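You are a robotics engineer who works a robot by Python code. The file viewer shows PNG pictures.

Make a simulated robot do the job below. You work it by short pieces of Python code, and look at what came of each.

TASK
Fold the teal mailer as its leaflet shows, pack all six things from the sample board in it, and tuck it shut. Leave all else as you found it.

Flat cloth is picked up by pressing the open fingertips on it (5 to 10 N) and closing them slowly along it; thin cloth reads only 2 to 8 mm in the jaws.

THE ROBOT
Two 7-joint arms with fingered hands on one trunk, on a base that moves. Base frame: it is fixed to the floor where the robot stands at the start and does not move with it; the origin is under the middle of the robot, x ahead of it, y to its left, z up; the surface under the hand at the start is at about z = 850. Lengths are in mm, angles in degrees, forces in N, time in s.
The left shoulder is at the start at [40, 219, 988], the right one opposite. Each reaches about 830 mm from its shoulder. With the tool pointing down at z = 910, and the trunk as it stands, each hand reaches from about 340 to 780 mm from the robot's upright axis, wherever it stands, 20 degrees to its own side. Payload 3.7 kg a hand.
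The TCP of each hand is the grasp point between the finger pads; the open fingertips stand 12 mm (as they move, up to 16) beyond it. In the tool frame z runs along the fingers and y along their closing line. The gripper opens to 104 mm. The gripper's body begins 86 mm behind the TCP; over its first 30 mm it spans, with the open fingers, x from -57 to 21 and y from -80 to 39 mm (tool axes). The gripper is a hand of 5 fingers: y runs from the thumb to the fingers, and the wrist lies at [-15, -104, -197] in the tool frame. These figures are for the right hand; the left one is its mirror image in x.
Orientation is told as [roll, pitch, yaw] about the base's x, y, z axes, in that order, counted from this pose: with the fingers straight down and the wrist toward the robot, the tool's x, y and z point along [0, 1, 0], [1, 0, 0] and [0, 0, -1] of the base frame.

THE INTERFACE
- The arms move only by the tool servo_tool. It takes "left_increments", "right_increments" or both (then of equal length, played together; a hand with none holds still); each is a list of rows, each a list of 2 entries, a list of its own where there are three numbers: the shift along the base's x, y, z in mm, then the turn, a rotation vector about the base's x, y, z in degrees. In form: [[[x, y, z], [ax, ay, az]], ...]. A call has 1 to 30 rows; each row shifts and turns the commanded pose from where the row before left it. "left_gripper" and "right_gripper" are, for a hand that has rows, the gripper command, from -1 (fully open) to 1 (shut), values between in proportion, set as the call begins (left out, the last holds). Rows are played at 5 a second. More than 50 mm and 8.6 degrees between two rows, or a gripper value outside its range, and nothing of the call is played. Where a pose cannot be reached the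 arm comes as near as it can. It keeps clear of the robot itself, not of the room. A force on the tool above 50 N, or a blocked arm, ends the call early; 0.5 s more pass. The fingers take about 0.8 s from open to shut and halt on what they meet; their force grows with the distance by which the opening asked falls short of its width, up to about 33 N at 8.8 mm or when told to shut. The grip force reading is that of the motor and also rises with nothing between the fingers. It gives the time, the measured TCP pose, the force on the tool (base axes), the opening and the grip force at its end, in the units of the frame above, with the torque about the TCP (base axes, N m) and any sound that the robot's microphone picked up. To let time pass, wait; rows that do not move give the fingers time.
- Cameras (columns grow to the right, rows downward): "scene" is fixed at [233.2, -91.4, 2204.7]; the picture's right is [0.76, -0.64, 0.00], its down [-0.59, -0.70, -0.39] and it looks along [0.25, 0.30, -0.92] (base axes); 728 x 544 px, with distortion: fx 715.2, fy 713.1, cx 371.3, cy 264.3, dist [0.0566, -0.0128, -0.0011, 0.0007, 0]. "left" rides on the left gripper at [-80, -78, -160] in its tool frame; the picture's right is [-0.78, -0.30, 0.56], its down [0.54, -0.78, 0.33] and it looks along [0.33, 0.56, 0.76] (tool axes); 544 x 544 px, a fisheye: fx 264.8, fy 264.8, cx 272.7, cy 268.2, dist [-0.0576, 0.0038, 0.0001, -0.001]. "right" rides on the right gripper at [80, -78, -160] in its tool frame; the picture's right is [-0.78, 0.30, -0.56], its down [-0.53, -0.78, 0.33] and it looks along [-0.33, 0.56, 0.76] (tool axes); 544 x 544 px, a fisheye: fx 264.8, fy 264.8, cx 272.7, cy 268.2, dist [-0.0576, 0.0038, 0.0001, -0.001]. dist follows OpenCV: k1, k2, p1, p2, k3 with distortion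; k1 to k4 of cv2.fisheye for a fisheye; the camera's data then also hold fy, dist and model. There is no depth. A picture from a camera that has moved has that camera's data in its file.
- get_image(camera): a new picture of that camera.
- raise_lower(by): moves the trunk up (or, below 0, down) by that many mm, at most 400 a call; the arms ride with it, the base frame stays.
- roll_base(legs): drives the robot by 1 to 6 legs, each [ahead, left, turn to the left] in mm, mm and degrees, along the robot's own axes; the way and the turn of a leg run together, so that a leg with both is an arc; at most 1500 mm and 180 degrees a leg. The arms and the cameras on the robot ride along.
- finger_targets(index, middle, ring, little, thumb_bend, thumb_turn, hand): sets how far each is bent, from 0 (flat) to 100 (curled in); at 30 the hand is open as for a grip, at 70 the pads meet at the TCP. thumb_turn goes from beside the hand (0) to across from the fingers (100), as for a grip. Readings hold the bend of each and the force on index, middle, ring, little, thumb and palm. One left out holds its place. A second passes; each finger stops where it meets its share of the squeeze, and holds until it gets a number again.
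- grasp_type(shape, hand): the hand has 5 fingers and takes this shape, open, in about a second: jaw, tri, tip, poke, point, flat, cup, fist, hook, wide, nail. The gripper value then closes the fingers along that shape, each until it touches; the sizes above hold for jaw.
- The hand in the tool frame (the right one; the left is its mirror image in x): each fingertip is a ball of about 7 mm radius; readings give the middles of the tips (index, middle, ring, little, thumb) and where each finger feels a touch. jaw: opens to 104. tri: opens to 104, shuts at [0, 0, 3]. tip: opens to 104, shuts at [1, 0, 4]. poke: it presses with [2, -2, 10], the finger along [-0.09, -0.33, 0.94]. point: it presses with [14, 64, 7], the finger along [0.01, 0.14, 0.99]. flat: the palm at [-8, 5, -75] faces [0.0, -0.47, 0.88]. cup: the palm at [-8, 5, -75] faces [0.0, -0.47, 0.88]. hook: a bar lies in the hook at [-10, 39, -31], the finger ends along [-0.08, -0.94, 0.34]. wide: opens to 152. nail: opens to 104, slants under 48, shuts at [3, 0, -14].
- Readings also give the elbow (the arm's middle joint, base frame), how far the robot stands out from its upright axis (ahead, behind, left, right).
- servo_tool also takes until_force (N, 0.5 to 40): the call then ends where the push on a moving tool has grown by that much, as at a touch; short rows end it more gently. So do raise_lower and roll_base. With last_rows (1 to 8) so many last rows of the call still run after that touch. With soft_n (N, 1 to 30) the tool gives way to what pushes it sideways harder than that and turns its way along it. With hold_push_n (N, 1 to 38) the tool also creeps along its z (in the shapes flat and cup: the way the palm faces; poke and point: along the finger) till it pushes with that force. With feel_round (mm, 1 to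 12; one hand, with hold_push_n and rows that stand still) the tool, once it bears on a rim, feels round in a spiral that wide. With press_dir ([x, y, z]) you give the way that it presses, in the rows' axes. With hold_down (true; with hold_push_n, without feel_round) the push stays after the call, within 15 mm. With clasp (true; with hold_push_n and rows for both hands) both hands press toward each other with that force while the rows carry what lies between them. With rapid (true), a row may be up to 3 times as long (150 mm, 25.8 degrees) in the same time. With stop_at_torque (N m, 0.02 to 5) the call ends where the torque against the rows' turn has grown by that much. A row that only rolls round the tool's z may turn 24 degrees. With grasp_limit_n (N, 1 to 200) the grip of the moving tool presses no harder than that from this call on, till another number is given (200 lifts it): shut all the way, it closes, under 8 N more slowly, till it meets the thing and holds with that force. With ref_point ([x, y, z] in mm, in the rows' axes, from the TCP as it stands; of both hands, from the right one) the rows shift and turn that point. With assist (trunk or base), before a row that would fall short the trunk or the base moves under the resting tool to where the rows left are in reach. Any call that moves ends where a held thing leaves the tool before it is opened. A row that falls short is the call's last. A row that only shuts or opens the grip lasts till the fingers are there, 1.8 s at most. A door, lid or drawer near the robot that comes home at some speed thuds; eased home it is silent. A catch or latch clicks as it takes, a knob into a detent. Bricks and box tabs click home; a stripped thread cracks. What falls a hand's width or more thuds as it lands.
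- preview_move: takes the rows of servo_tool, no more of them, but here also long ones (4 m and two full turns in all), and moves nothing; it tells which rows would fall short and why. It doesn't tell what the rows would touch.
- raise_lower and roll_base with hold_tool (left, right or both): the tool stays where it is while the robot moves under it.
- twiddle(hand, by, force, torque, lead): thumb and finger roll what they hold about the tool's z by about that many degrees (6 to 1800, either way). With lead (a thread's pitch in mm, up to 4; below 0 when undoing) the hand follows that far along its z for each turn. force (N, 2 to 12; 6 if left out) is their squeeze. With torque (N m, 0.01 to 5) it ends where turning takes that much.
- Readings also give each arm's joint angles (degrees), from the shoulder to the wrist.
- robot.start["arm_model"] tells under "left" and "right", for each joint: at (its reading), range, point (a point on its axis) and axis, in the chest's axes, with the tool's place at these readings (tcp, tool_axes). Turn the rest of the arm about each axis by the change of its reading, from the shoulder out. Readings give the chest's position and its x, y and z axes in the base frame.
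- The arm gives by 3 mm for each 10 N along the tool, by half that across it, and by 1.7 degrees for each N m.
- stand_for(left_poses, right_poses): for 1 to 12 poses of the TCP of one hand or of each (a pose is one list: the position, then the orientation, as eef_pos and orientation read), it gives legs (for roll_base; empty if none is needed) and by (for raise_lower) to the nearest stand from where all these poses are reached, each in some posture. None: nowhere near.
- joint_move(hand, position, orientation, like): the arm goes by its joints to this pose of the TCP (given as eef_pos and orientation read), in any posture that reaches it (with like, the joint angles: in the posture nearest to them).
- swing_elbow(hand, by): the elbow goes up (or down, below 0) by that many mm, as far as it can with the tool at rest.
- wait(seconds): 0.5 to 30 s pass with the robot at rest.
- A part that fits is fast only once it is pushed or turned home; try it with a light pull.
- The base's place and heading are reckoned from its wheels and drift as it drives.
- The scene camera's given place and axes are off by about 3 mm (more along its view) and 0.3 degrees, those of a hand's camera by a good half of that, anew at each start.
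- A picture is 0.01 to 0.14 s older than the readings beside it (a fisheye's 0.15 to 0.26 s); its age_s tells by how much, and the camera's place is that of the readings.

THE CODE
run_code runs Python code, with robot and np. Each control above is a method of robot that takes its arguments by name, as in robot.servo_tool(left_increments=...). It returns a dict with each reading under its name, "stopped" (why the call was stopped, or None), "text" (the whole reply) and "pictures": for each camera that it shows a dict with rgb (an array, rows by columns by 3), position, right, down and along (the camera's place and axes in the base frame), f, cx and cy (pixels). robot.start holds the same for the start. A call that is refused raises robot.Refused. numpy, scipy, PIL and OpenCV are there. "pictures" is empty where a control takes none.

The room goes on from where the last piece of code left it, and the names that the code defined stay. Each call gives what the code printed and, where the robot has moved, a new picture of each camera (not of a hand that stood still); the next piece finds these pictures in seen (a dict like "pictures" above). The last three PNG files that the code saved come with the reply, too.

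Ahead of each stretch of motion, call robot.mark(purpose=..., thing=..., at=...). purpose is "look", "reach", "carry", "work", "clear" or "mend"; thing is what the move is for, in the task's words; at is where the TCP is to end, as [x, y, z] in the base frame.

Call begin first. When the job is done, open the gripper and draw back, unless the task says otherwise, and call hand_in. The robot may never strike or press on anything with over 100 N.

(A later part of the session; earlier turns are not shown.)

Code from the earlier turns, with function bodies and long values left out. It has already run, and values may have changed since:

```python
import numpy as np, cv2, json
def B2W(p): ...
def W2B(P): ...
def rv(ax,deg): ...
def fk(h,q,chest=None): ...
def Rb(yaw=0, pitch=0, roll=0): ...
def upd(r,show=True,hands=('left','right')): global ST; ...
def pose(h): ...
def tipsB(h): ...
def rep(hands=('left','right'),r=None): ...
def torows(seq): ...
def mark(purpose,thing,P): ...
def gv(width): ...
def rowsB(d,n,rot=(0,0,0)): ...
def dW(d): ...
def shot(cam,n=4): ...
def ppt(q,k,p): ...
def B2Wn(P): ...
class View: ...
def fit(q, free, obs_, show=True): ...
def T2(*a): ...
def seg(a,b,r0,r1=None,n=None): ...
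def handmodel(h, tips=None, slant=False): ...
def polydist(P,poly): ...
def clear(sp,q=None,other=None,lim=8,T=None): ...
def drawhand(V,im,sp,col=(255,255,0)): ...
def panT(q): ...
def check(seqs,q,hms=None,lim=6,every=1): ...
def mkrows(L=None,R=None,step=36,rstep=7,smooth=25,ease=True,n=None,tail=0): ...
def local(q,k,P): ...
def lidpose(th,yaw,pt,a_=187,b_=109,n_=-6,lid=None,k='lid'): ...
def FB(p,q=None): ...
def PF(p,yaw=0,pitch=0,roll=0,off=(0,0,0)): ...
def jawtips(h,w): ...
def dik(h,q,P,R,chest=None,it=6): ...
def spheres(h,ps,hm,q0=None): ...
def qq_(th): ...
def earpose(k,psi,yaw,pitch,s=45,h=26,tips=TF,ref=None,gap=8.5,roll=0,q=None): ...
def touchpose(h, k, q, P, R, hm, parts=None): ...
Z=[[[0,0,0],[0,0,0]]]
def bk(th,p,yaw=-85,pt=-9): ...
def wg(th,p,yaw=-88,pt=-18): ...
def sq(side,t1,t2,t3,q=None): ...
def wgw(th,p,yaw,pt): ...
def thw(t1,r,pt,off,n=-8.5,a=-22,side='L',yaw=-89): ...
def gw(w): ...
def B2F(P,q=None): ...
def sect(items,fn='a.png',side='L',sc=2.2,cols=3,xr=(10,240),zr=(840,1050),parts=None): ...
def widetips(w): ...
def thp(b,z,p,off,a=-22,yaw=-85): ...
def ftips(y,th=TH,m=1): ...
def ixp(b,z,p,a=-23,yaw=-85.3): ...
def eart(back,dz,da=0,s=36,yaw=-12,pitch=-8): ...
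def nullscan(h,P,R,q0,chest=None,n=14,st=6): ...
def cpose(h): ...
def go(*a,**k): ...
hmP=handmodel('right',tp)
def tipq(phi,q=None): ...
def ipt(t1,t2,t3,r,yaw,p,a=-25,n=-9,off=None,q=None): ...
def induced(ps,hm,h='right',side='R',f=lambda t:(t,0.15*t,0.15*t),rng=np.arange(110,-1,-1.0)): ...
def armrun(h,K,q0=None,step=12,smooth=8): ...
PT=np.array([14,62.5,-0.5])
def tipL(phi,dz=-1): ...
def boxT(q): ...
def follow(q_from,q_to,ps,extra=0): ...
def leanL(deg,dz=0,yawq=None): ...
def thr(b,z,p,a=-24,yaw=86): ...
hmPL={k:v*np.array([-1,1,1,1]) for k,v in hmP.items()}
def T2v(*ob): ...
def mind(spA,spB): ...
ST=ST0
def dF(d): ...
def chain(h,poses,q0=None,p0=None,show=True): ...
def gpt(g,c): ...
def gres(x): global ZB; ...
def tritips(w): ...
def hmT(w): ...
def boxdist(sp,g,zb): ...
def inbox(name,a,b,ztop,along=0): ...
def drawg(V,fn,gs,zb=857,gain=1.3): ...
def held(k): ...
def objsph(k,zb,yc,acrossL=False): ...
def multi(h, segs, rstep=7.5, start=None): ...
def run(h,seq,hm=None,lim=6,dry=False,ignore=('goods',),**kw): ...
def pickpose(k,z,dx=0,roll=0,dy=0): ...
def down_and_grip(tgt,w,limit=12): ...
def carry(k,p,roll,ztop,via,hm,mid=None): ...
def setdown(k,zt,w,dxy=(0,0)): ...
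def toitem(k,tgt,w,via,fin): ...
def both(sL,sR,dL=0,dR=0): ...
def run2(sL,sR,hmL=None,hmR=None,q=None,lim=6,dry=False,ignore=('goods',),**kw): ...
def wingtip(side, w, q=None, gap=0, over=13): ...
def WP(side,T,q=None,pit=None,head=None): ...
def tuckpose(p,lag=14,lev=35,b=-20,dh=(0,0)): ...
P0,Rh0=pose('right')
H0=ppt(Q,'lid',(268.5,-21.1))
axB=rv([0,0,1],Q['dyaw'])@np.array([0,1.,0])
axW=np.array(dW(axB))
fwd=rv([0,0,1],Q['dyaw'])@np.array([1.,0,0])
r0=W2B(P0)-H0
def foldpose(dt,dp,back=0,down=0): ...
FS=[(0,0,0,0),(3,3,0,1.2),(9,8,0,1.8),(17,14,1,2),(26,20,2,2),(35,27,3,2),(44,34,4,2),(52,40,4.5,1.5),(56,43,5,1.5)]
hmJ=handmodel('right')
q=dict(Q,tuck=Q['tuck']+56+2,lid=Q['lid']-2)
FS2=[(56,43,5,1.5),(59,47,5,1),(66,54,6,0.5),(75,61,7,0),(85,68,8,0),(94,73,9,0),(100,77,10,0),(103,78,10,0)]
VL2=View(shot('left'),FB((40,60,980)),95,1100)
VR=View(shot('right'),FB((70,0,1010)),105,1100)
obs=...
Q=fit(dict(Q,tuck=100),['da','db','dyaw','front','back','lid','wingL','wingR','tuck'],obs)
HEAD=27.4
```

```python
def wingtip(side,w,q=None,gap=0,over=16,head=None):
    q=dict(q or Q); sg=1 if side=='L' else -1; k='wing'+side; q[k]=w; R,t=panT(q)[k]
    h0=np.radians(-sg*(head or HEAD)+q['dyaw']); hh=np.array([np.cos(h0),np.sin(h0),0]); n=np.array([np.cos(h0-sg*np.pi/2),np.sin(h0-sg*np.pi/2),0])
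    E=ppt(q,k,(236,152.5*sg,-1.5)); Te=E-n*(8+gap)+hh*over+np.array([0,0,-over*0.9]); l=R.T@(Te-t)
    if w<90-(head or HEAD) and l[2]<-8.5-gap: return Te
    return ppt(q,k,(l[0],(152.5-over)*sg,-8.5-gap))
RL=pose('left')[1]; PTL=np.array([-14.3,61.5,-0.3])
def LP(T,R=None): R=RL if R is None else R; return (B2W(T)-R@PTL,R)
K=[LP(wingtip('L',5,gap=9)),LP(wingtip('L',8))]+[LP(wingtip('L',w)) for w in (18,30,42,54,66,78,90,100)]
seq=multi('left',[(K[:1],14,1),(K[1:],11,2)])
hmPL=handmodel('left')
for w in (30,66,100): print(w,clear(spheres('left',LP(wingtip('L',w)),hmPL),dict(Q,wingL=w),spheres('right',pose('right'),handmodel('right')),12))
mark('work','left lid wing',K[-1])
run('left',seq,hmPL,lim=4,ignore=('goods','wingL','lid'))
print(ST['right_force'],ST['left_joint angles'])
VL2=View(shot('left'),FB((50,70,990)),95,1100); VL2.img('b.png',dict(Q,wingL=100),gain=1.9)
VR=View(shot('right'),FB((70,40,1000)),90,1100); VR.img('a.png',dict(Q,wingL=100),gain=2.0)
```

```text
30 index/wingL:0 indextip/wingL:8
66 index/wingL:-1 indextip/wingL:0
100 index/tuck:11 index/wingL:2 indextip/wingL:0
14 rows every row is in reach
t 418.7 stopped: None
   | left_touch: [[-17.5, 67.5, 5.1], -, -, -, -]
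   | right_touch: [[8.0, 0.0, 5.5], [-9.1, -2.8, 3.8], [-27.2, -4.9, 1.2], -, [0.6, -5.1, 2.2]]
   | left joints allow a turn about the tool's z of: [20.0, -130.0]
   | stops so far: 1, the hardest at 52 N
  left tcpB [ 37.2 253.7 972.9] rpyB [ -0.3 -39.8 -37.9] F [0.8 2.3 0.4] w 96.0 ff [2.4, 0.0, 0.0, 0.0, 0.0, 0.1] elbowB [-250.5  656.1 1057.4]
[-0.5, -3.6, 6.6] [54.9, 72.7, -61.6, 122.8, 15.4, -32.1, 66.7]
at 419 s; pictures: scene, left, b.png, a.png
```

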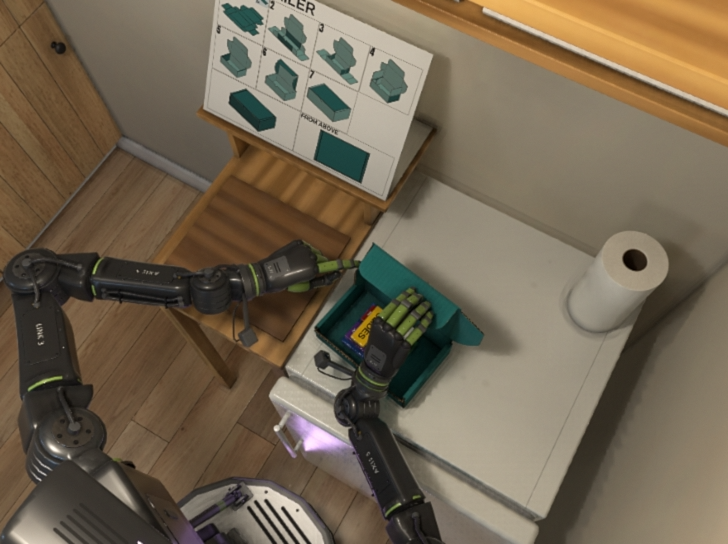

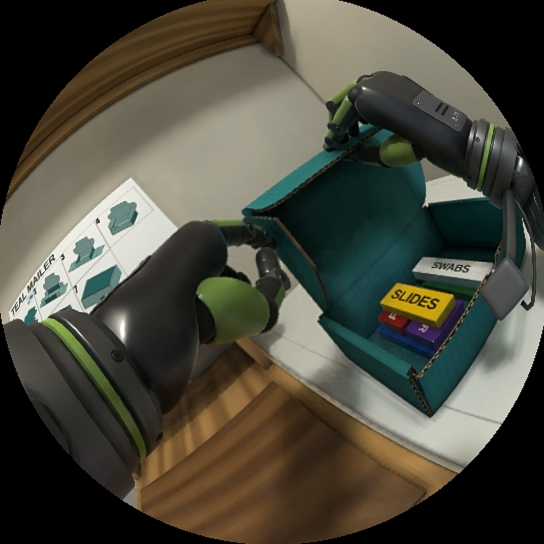

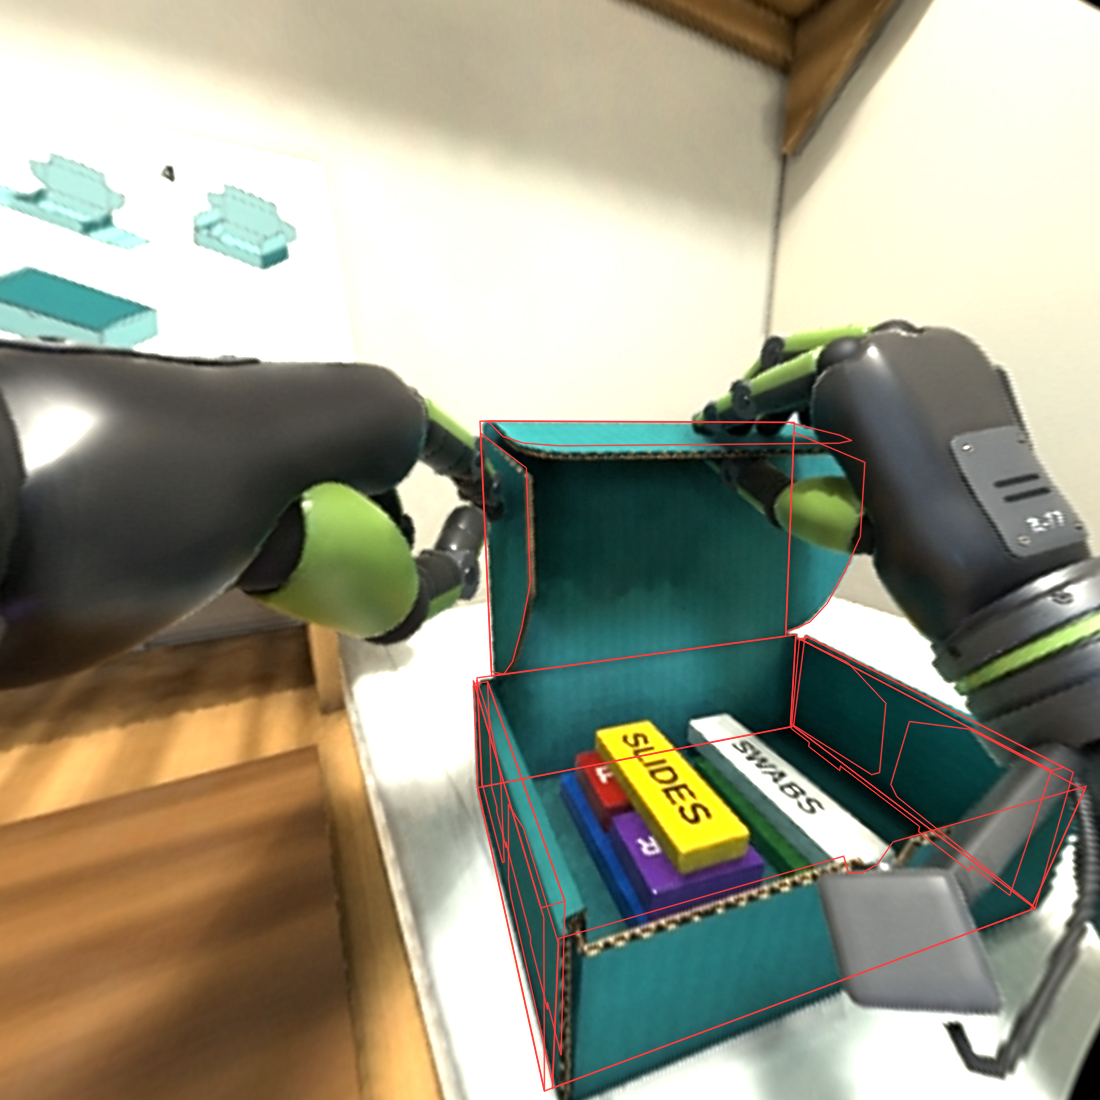

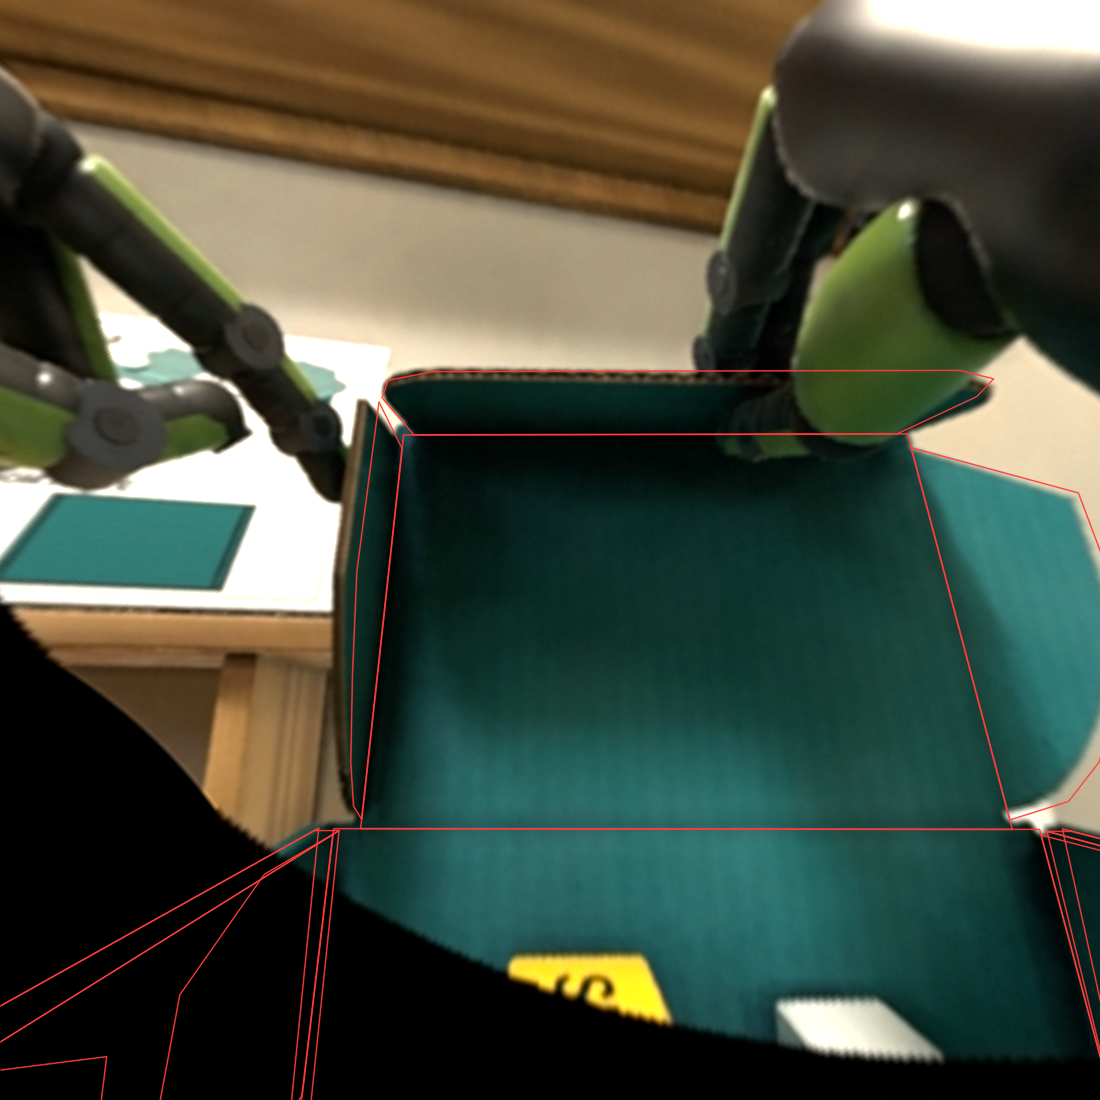

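```python
Q['tuck']=109
RT=Rb(-38.5,-28,0)
def tuckpt(lev,b,gap=0,q=None): return ppt(q or Q,'tuck',(268.5+lev,b,-8.5-gap))
T1=wingtip('L',72,gap=0); T2=wingtip('L',55,gap=5)+[0,0,14]; T3=wingtip('L',60,gap=4); T3[2]=1062
K=[LP(T1),LP(T2),LP(T3,Rb(-38.5,-34,0)),LP(tuckpt(20,72,20),RT),LP(tuckpt(20,55,9),RT)]
seq=multi('left',[(K,15,8)])
hmR=handmodel('right'); spR=spheres('right',pose('right'),hmR,np.array(ST['right_joint angles'],float))
for i,ps in enumerate(seq[2:]): print(i,clear(spheres('left',ps,hmPL),dict(Q,wingL=55),spR,8))
print(clear(spheres('left',LP(tuckpt(20,55),RT),hmPL),dict(Q,wingL=55),spR,15))
print(robot.preview_move(left_increments=torows(seq))['text'].split('\n')[0])
```

```text
0 index/wingL:-8 indextip/wingL:-8
1 index/wingL:-1 indextip/wingL:1
2 index/wingL:6 indextip/wingL:5
3 indextip/wingL:6
4 
5 
6 
7 
8 
9 
10 
11 
index/tuck:9 indextip/lid:14 indextip/tuck:0 middle/tuck:14
every row is in reach
at 419 s; pictures: scene
```

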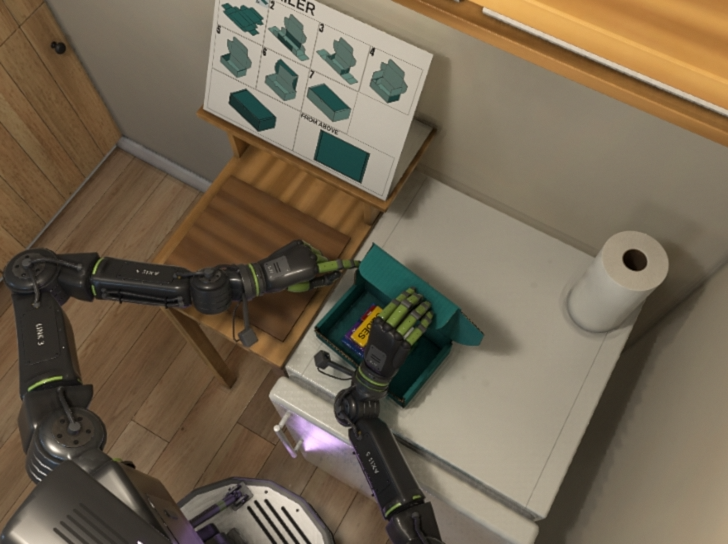

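```python
mark('reach','tuck flap (to hold the lid)',LP(tuckpt(20,55),RT))
upd(robot.servo_tool(left_increments=torows(seq)),hands=('left',))
print(local(Q,'tuck',tipsB('left')[0]))
upd(robot.servo_tool(left_increments=rowsB((0,0,-15),4),until_force=2.5))
print(local(Q,'tuck',tipsB('left')[0]))
VL2=View(shot('left'),FB((50,70,990)),95,1100); VL2.img('b.png',dict(Q,wingL=55),gain=1.9)
VR=View(shot('right'),FB((70,40,1000)),95,1100); VR.img('a.png',dict(Q,wingL=55),gain=2.0)
```

```text
t 421.8 stopped: None
   | right_touch: [[4.7, -0.5, 5.3], [-9.0, -3.0, 2.7], [-26.6, -5.2, 0.5], -, [-1.3, -4.7, 2.7]]
   | left joints allow a turn about the tool's z of: [200.0, -130.0]
   | stops so far: 1, the hardest at 52 N
  left tcpB [  44.6  208.  1034. ] rpyB [  0.  -28.2 -38.7] F [ 1.  -0.1 -0.3] w 0.3 ff [0.0, 0.0, 0.0, 0.0, 0.0, 0.1] elbowB [-193.4  602.2 1087.5]
[285.6  54.5 -18.9]
t 423.4 stopped: stopped in row 4 (left hand): the force on the tool changed by as much as was asked; the commanded pose now lies on the row's line, as far along as the tool got
   | left_touch: [[-13.3, 62.3, 4.9], -, -, -, -]
   | right_touch: [[4.8, -1.0, 4.6], [-9.5, -2.8, 3.5], [-27.6, -5.3, -0.8], -, [-0.9, -4.3, 1.6]]
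   | left joints allow a turn about the tool's z of: [200.0, -130.0]
   | stops so far: 1, the hardest at 52 N
   | stopped in row 4 (left hand): the force on the tool changed by as much as was asked; the commanded pose now lies on the row's line, as far along as the tool got
  left tcpB [  43.9  206.7 1023.3] rpyB [  0.1 -28.7 -38.9] F [-0.8  0.2  2.2] w 96.0 ff [2.4, 0.0, 0.0, 0.0, 0.1, 0.0] elbowB [-192.8  606.3 1082.4]
  right tcpB [  51.1   92.  1047.6] rpyB [-108.2  -82.1   99.6] F [-0.2 -1.5  2.7] w 0.2 ff [8.4, 4.2, 2.1, 0.0, 11.7, 0.0] elbowB [-320.7 -132.6 1001.7]
[289.7  53.1  -9.4]
at 423 s; pictures: scene, left, b.png, a.png
```

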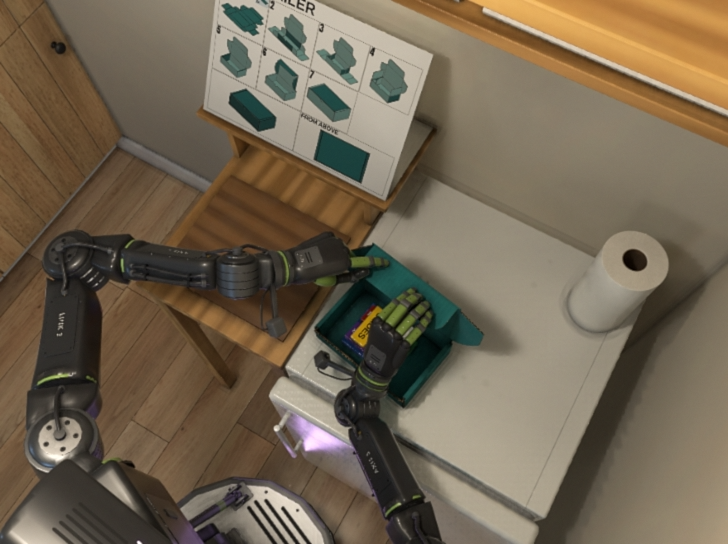

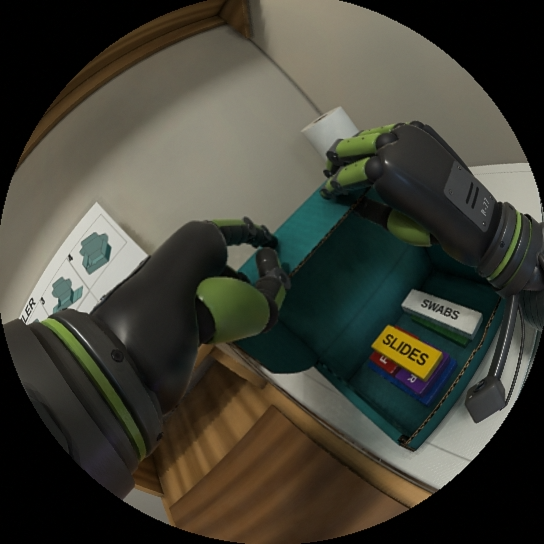

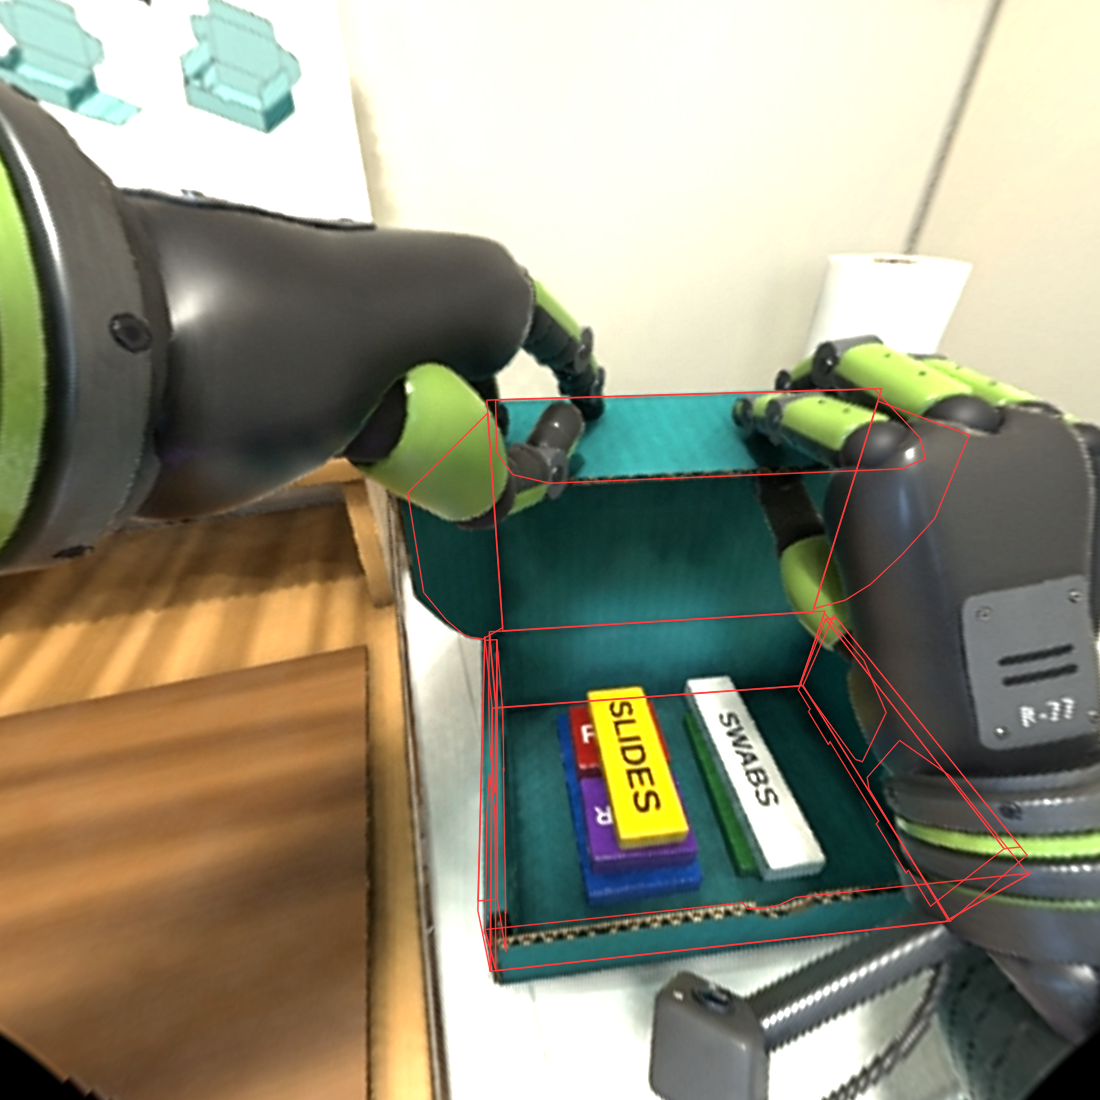

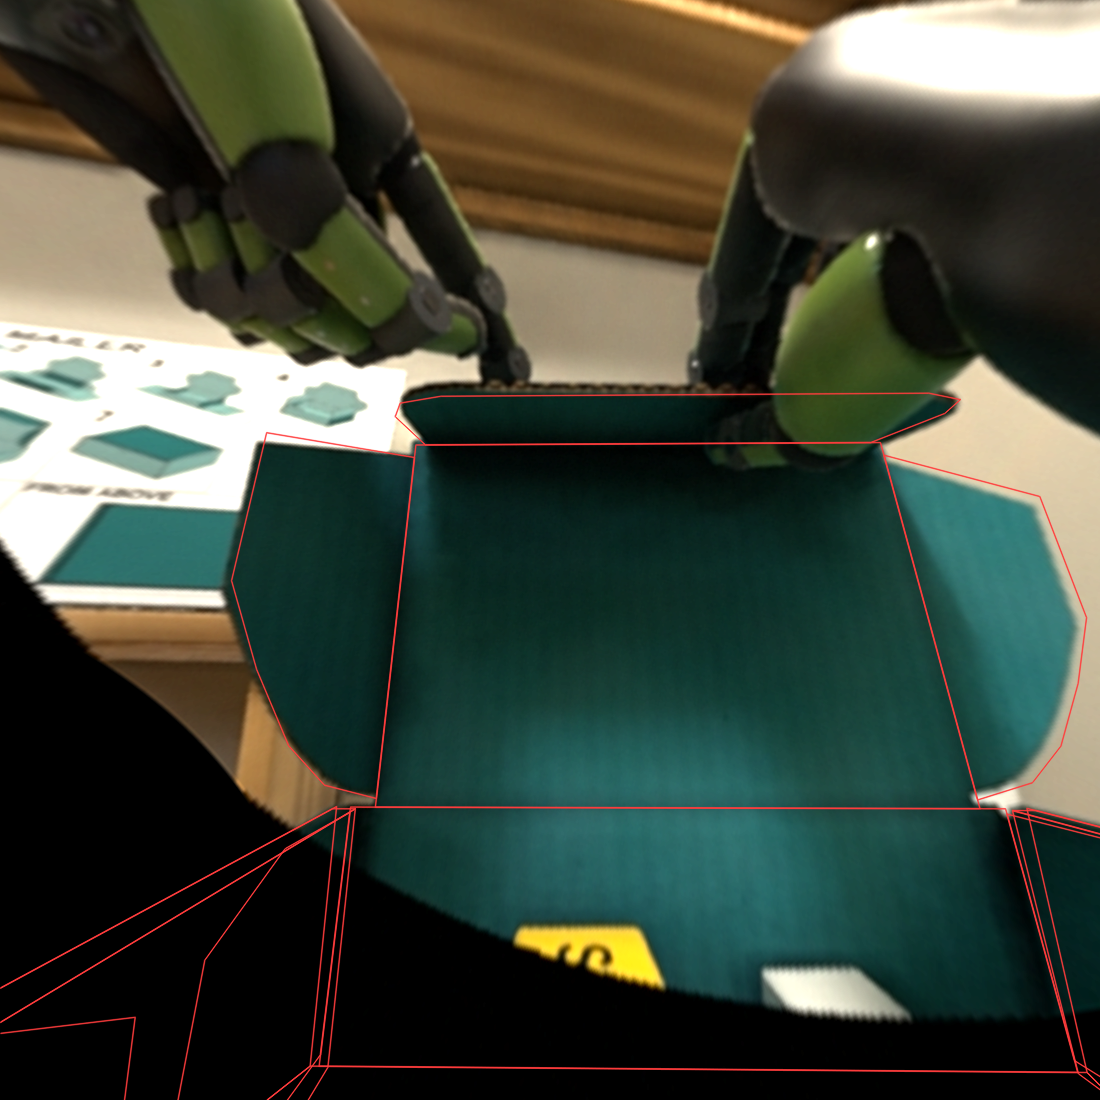

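```python
Q['wingL']=50
mark('clear','tuck flap',pose('right'))
upd(robot.servo_tool(right_increments=Z+rowsB((0,0,3),1)+Z,right_gripper=gv(40),grasp_limit_n=200))
print(local(Q,'tuck',tipsB('left')[0]),[local(Q,'tuck',t) for t in tipsB('right')])
HR=35
RR=Rb(HR+Q['dyaw'],-40,0); print(PT)
def RP(T,R=None): R=RR if R is None else R; return (B2W(T)-R@np.array(PT),R)
stR=RP(wingtip('R',0,gap=22,head=HR))
P,R=pose('right'); fw=lambda d: np.array(dW(dF(d)))
K=[(P+fw((-42,-12,4)),R),PF((-5,-120,1035),8,-68),PF((25,-200,985),28,-46),stR]
seq=multi('right',[(K[:1],20,1),(K[1:],34,25)])
run('right',seq,lim=12,dry=True)
chain('right',[(str(i),p) for i,p in enumerate(seq[2::3]+[stR,RP(wingtip('R',97,head=HR))])]);
```

```text
t 425.1 stopped: None
   | left_touch: [[-13.7, 61.0, 3.9], -, -, -, -]
   | right joints allow a turn about the tool's z of: [100.0, -140.0]
   | stops so far: 1, the hardest at 52 N
  left tcpB [  43.7  208.6 1025.4] rpyB [  0.  -28.8 -39. ] F [ 0.6 -0.2  6. ] w 0.0 ff [5.8, 0.0, 0.0, 0.0, 0.0, 0.0] elbowB [-191.8  603.4 1083.2]
  right tcpB [  53.1   91.4 1050.2] rpyB [-106.2  -82.1   97.2] F [ 0.   0.  -0.5] w 40.1 ff [0.1, 0.0, 0.0, 0.0, 0.1, 0.1] elbowB [-320.7 -135.5 1002.4]
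[288.4  54.8 -11.2] [array([291.1, -10.5, -32.2]), array([290.8, -27.1, -33.5]), array([293.3, -43.3, -38.6]), array([303.5, -59.1, -43.6]), array([302.8, -23.6,  20.4])]
[14.  62.5 -0.5]
1 thumbtip/tuck:10
2 thumb/tuck:9 thumbtip/tuck:6
3 thumb/tuck:9 thumbtip/tuck:3
4 thumbtip/tuck:8
9 forearm/rwall:34 upper/rwall:28
10 forearm/rwall:22 upper/rwall:16
11 forearm/rwall:16 upper/rwall:10
12 forearm/rwall:17 upper/rwall:11
13 forearm/rwall:29 upper/rwall:23
14 upper/rwall:31
14 rows every row is in reach
0          [ 68  11 -95  86 -66 -75 107] elbow [-328 -143 1001] wrist [-161   91  943] err 0.0
1          [ 67  20 -93 101 -59 -74 101] elbow [-353 -183 1002] wrist [-206   68  962] err 0.0
2          [ 72  37 -90 115 -35 -61 101] elbow [-410 -255 1038] wrist [-243  -16 1012] err 0.0
3          [ 82  49 -95 107 -19 -27 102] elbow [-457 -292 1087] wrist [-220 -125 1041] err 0.0
4          [  88   41 -101   80  -12    4  102] elbow [-415 -271 1108] wrist [-138 -193 1047] err 0.0
5          [  88   41 -101   80  -12    4  102] elbow [-415 -271 1108] wrist [-138 -193 1047] err 0.0
6          [  95   43 -109  103   -9  -17  104] elbow [-425 -277 1135] wrist [-197 -111 1053] err 0.0
at 425 s; pictures: scene, right, left
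```

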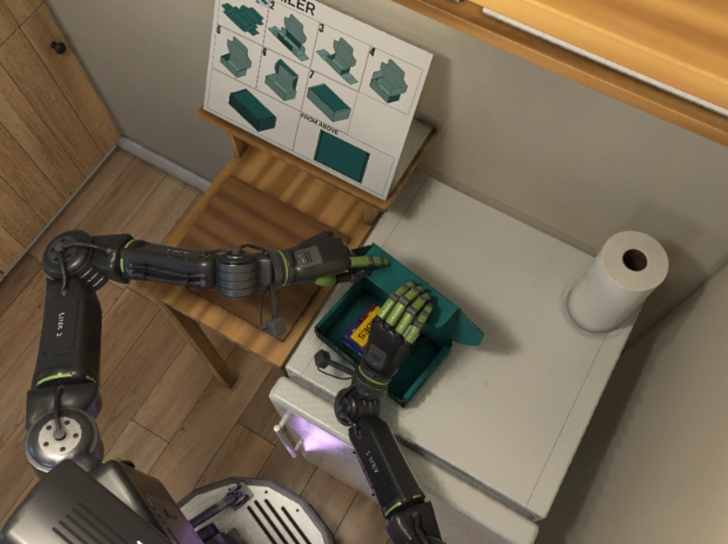

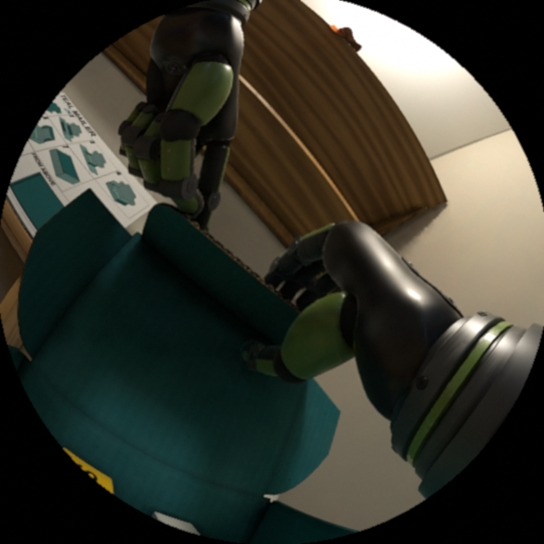

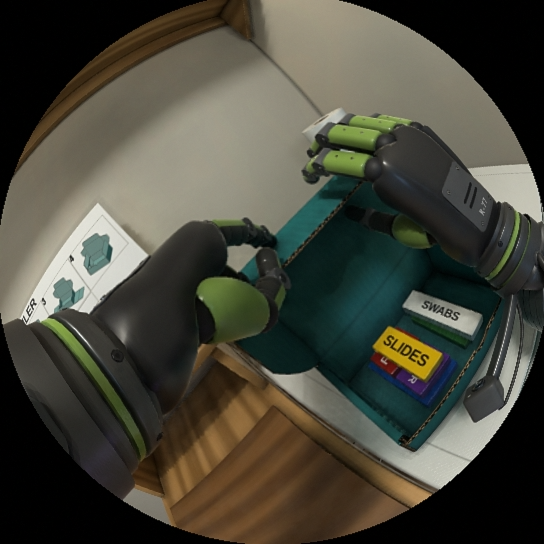

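```python
def worst_elbow(h,ps,q0):
    q=dik(h,q0,ps[0],ps[1],it=20); _,_,pts,_=fk(h,q); pts=W2B(pts); S,E,Wr=pts[1],pts[3],pts[5]
    u=(Wr-S)/np.linalg.norm(Wr-S); c=S+u*((E-S)@u); r=np.linalg.norm(E-c); return q,E,Wr,c[1]-r*np.sqrt(1-u[1]**2)
def show(h,seq,k=1):
    q=np.array(ST[h+'_joint angles'],float)
    for i,ps in enumerate(seq):
        q,E,Wr,wb=worst_elbow(h,ps,q)
        if i%k==0 or i==len(seq)-1: print(i,np.round(q).astype(int),'E',np.round(E),'W',np.round(Wr),'worst b',round(wb))
HR=38; PR=-30
def wingtip(side,w,q=None,gap=0,over=16,head=None,pit=-40):
    q=dict(q or Q); sg=1 if side=='L' else -1; k='wing'+side; q[k]=w; R,t=panT(q)[k]
    h0=np.radians(-sg*(head or HEAD)+q['dyaw']); hh=np.array([np.cos(h0),np.sin(h0),0]); n=np.array([np.cos(h0-sg*np.pi/2),np.sin(h0-sg*np.pi/2),0])
    E=ppt(q,k,(237,152.5*sg,-1.5)); Te=E-n*(8+gap)+hh*over+np.array([0,0,-over/np.tan(np.radians(8-pit))]); l=R.T@(Te-t)
    if w<90-(head or HEAD) and l[2]<-8.5-gap: return Te
    return ppt(q,k,(l[0],(152.5-over)*sg,-8.5-gap))
RR=Rb(HR+Q['dyaw'],PR,0)
wr=lambda w,gap=0,q=None: wingtip('R',w,q,gap,14,HR,PR)
stR=RP(wr(0,22))
K=[(P+fw((-40,-14,-6)),R),PF((20,-120,1030),4,-68),PF((55,-190,1005),22,-42),stR]
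seq=multi('right',[(K[:1],20,1),(K[1:],34,25)])
run('right',seq,lim=10,dry=True,ignore=('goods','rwall'))
show('right',seq+[RP(wr(w)) for w in (0,45,97)],2)
print(clear(spheres('right',stR,hmP),Q,None,25))
```

```text
3 thumbtip/tuck:10
16 rows every row is in reach
0 [ 68   9 -95  81 -66 -73 110] E [-321. -131. 1003.] W [-142.   93.  941.] worst b -132
2 [ 68  11 -95  86 -67 -75 107] E [-328. -142.  999.] W [-160.   90.  939.] worst b -143
4 [ 67  14 -96  92 -67 -77 105] E [-338. -156.  994.] W [-184.   87.  935.] worst b -156
6 [ 67  23 -92 103 -53 -73 101] E [-362. -196. 1004.] W [-208.   52.  971.] worst b -197
8 [ 71  32 -89 109 -35 -64  98] E [-389. -235. 1029.] W [-219.    3. 1009.] worst b -237
10 [ 77  40 -89 109 -17 -49  95] E [-415. -266. 1065.] W [-212.  -55. 1044.] worst b -267
12 [ 87  44 -95 102   1 -29  89] E [-429. -279. 1106.] W [-190. -113. 1071.] worst b -280
14 [ 101   41 -114   89   20   -7   81] E [-418. -270. 1162.] W [-155. -166. 1085.] worst b -277
16 [ 109   32 -131   76   27   13   83] E [-390. -241. 1199.] W [-122. -199. 1088.] worst b -266
18 [ 111   38 -126   93   26    0   80] E [-419. -262. 1201.] W [-168. -156. 1092.] worst b -282
19 [ 109   38 -122  100   26   -9   80] E [-416. -261. 1195.] W [-182. -117. 1094.] worst b -278
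index/wingR:21
at 425 s; pictures: scene
```

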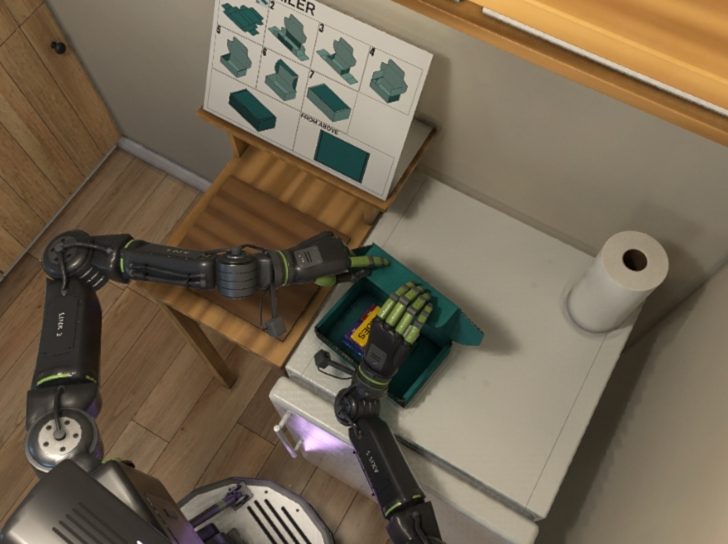

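```python
mark('reach','right lid wing',stR)
run('right',seq,lim=6,ignore=('goods','rwall'))
print(ST['right_joint angles'])
upd(robot.grasp_type(shape='point',hand='right'))
print(local(Q,'wingR',tipsB('right')[0]),ST['right_fingertips'][0])
VL2=View(shot('left'),FB((50,0,990)),95,1100); VL2.img('b.png',Q,gain=1.8)
VR=View(shot('right'),FB((60,-60,990)),95,1100); VR.img('a.png',Q,gain=1.8)
```

```text
16 rows every row is in reach
t 428.8 stopped: None
   | left_touch: [[-14.7, 61.5, 3.9], -, -, -, -]
   | right joints allow a turn about the tool's z of: [170.0, -60.0]
   | stops so far: 1, the hardest at 52 N
  right tcpB [  40.  -102.2  968. ] rpyB [  0.1 -30.   26.6] F [ 0.2 -0.4  0.4] w 40.1 ff [0.0, 0.0, 0.0, 0.1, 0.0, 0.0] elbowB [-395.8 -244.1 1199.7]
[108.7, 32.8, -129.9, 76.4, 23.7, 12.4, 85.0]
t 430.4 stopped: None
   | left_touch: [[-13.6, 59.7, 4.4], -, -, -, -]
   | stops so far: 1, the hardest at 52 N
  left tcpB [  45.   207.3 1025.5] rpyB [  0.1 -28.9 -39. ] F [ 1.  -0.4  5.5] w 96.0 ff [5.8, 0.0, 0.0, 0.1, 0.0, 0.0] elbowB [-193.4  606.2 1087.2]
  right tcpB [  39.6 -101.8  967.9] rpyB [  0.1 -30.   26.5] F [-0.3  0.   0.1] w 0.0 ff [0.0, 0.1, 0.0, 0.1, 0.1, 0.0] elbowB [-395.8 -244.1 1199.7]
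[ 223.1 -166.6  -33.1] [14.1, 65.7, -1.1]
at 430 s; pictures: scene, right, left, b.png, a.png
```

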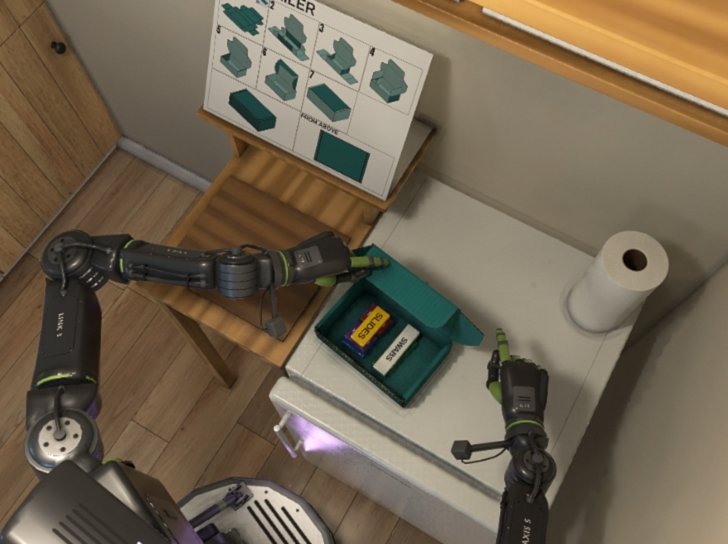

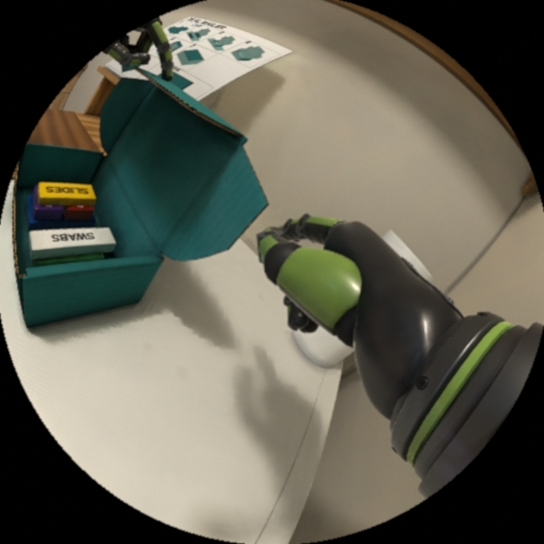

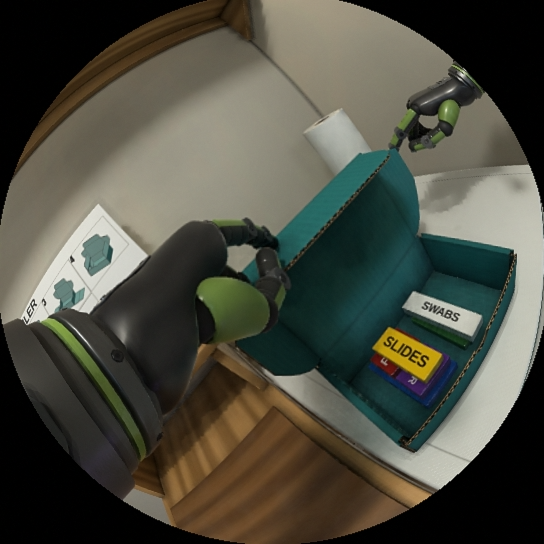

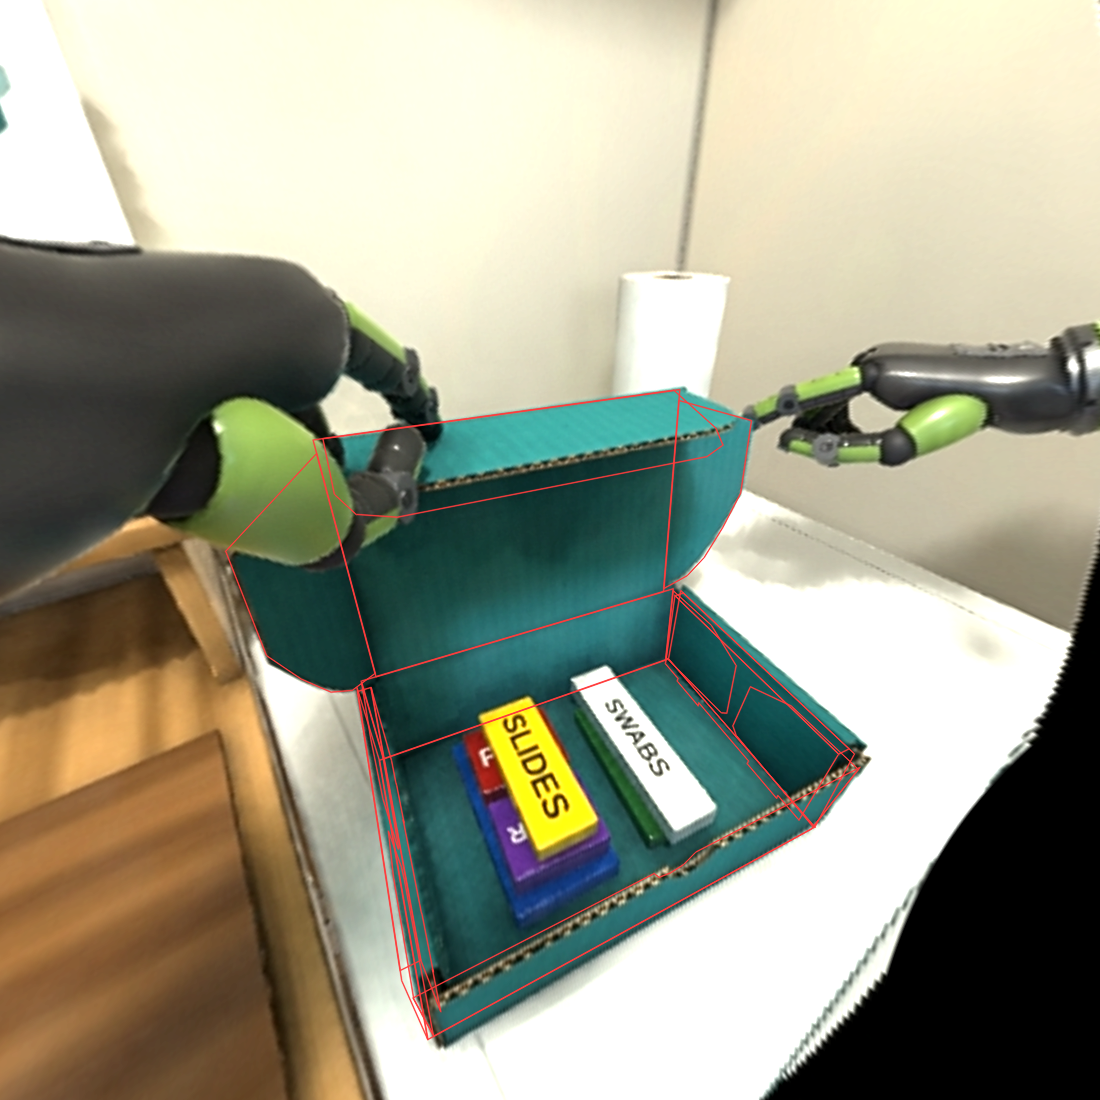

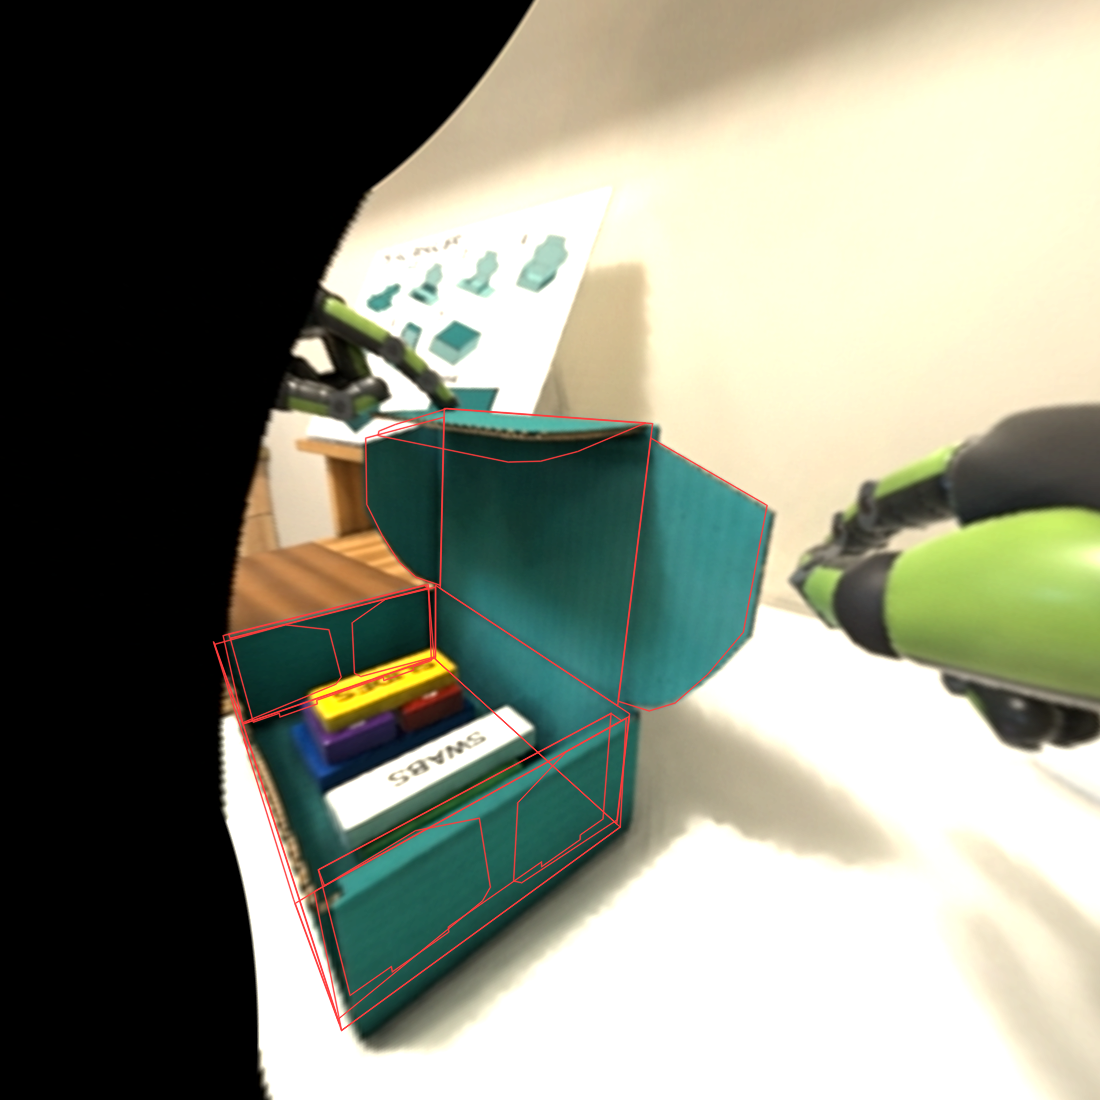

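```python
obs=[(VL2,(441,1045),'floor',(-70,107.5,-1.5)),(VL2,(868,760),'front',(-133.3,-104)),(VL2,(700,858),'front',(-123,0)),(VL2,(684,389),'lid',(268.5,-96)),(VL2,(753,422),'wingR',(243.5,-152.5)),(VL2,(226,555),'wingL',(243.5,152.5)),(VL2,(268,662),'wingL',(195,152.5)),(VL2,(712,433),'tuck',(328,-72)),
(VR,(365,1040),'floor',(-70,-107.5,-1.5)),(VR,(632,827),'floor',(70,-107.5,-1.5)),(VR,(659,425),'lid',(268.5,-96)),(VR,(774,513),'wingR',(243.5,-152.5)),(VR,(751,637),'wingR',(195,-152.5)),(VR,(366,438),'wingL',(243.5,152.5)),(VR,(366,505),'wingL',(195,152.5)),(VR,(433,587),'back',(133.5,100)),(VR,(515,433),'tuck',(328,-72))]
Q=fit(dict(Q,tuck=97),['da','db','dyaw','front','back','lid','wingL','wingR','tuck'],obs)
PT=np.array([14.1,65.0,-1.0]); hmP=handmodel('right')
K=[RP(wr(Q['wingR'],9)),RP(wr(6))]+[RP(wr(w)) for w in (16,28,40,52,64,76,88,99)]
seq=multi('right',[(K[:1],14,1),(K[1:],11,2)])
for w in (30,66,99): print(w,clear(spheres('right',RP(wr(w)),hmP),dict(Q,wingR=w),spheres('left',pose('left'),handmodel('left')),12))
mark('work','right lid wing',K[-1])
run('right',seq,hmP,lim=4,ignore=('goods','wingR','lid','rwall'))
rep(('left',))
VL2=View(shot('left'),FB((50,0,990)),95,1100); VL2.img('b.png',dict(Q,wingR=99),gain=1.8)
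VR=View(shot('right'),FB((60,-50,990)),95,1100); VR.img('a.png',dict(Q,wingR=99),gain=1.8)
```

```text
{'da': np.float64(4.2), 'db': np.float64(116.2), 'dyaw': np.float64(-9.6), 'front': np.float64(82.0), 'back': np.float64(88.8), 'lid': np.float64(-4.8), 'wingL': np.float64(44.6), 'wingR': np.float64(4.4), 'tuck': np.float64(98.7)} res [ 1.7 -2.2 -0.3 -1.  -2.5  6.1 -1.7  0.2 -0.4 -1.7 -0.3 -0.7 -1.  -1.1  2.2 -2.2 -0.6  2.4  0.8  0.8  1.4 -0.1  2.1 -3.2  0.2 -1.6 -1.2 -0.7 -0.9 -0.8 -0.7
  1.  -0.7  0.3]
30 index/wingR:-1 indextip/wingR:6
66 index/wingR:-1 indextip/wingR:0
99 index/wingR:2 indextip/wingR:0
11 rows every row is in reach
t 433.1 stopped: None
   | left_touch: [[-15.4, 59.6, 3.7], -, -, -, -]
   | right_touch: [[18.7, 64.7, -13.3], -, -, -, -]
   | right joints allow a turn about the tool's z of: [160.0, -320.0]
   | stops so far: 1, the hardest at 52 N
  right tcpB [-20.1 -26.4 972.8] rpyB [  0.3 -30.   25.5] F [-1.7 -4.6 -1.1] w 0.0 ff [4.8, 0.0, 0.0, 0.0, 0.1, 0.0] elbowB [-419.4 -265.9 1191.5]
t 433.1 stopped: None
   | left_touch: [[-15.4, 59.6, 3.7], -, -, -, -]
   | right_touch: [[18.7, 64.7, -13.3], -, -, -, -]
   | right joints allow a turn about the tool's z of: [160.0, -320.0]
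   | stops so far: 1, the hardest at 52 N
  left tcpB [  44.6  208.2 1023.8] rpyB [ -0.1 -28.6 -38.4] F [0.2 1.3 4.9] w 96.0 ff [5.2, 0.0, 0.1, 0.1, 0.0, 0.0] elbowB [-192.   605.1 1081.8]
at 433 s; pictures: scene, right, b.png, a.png
```

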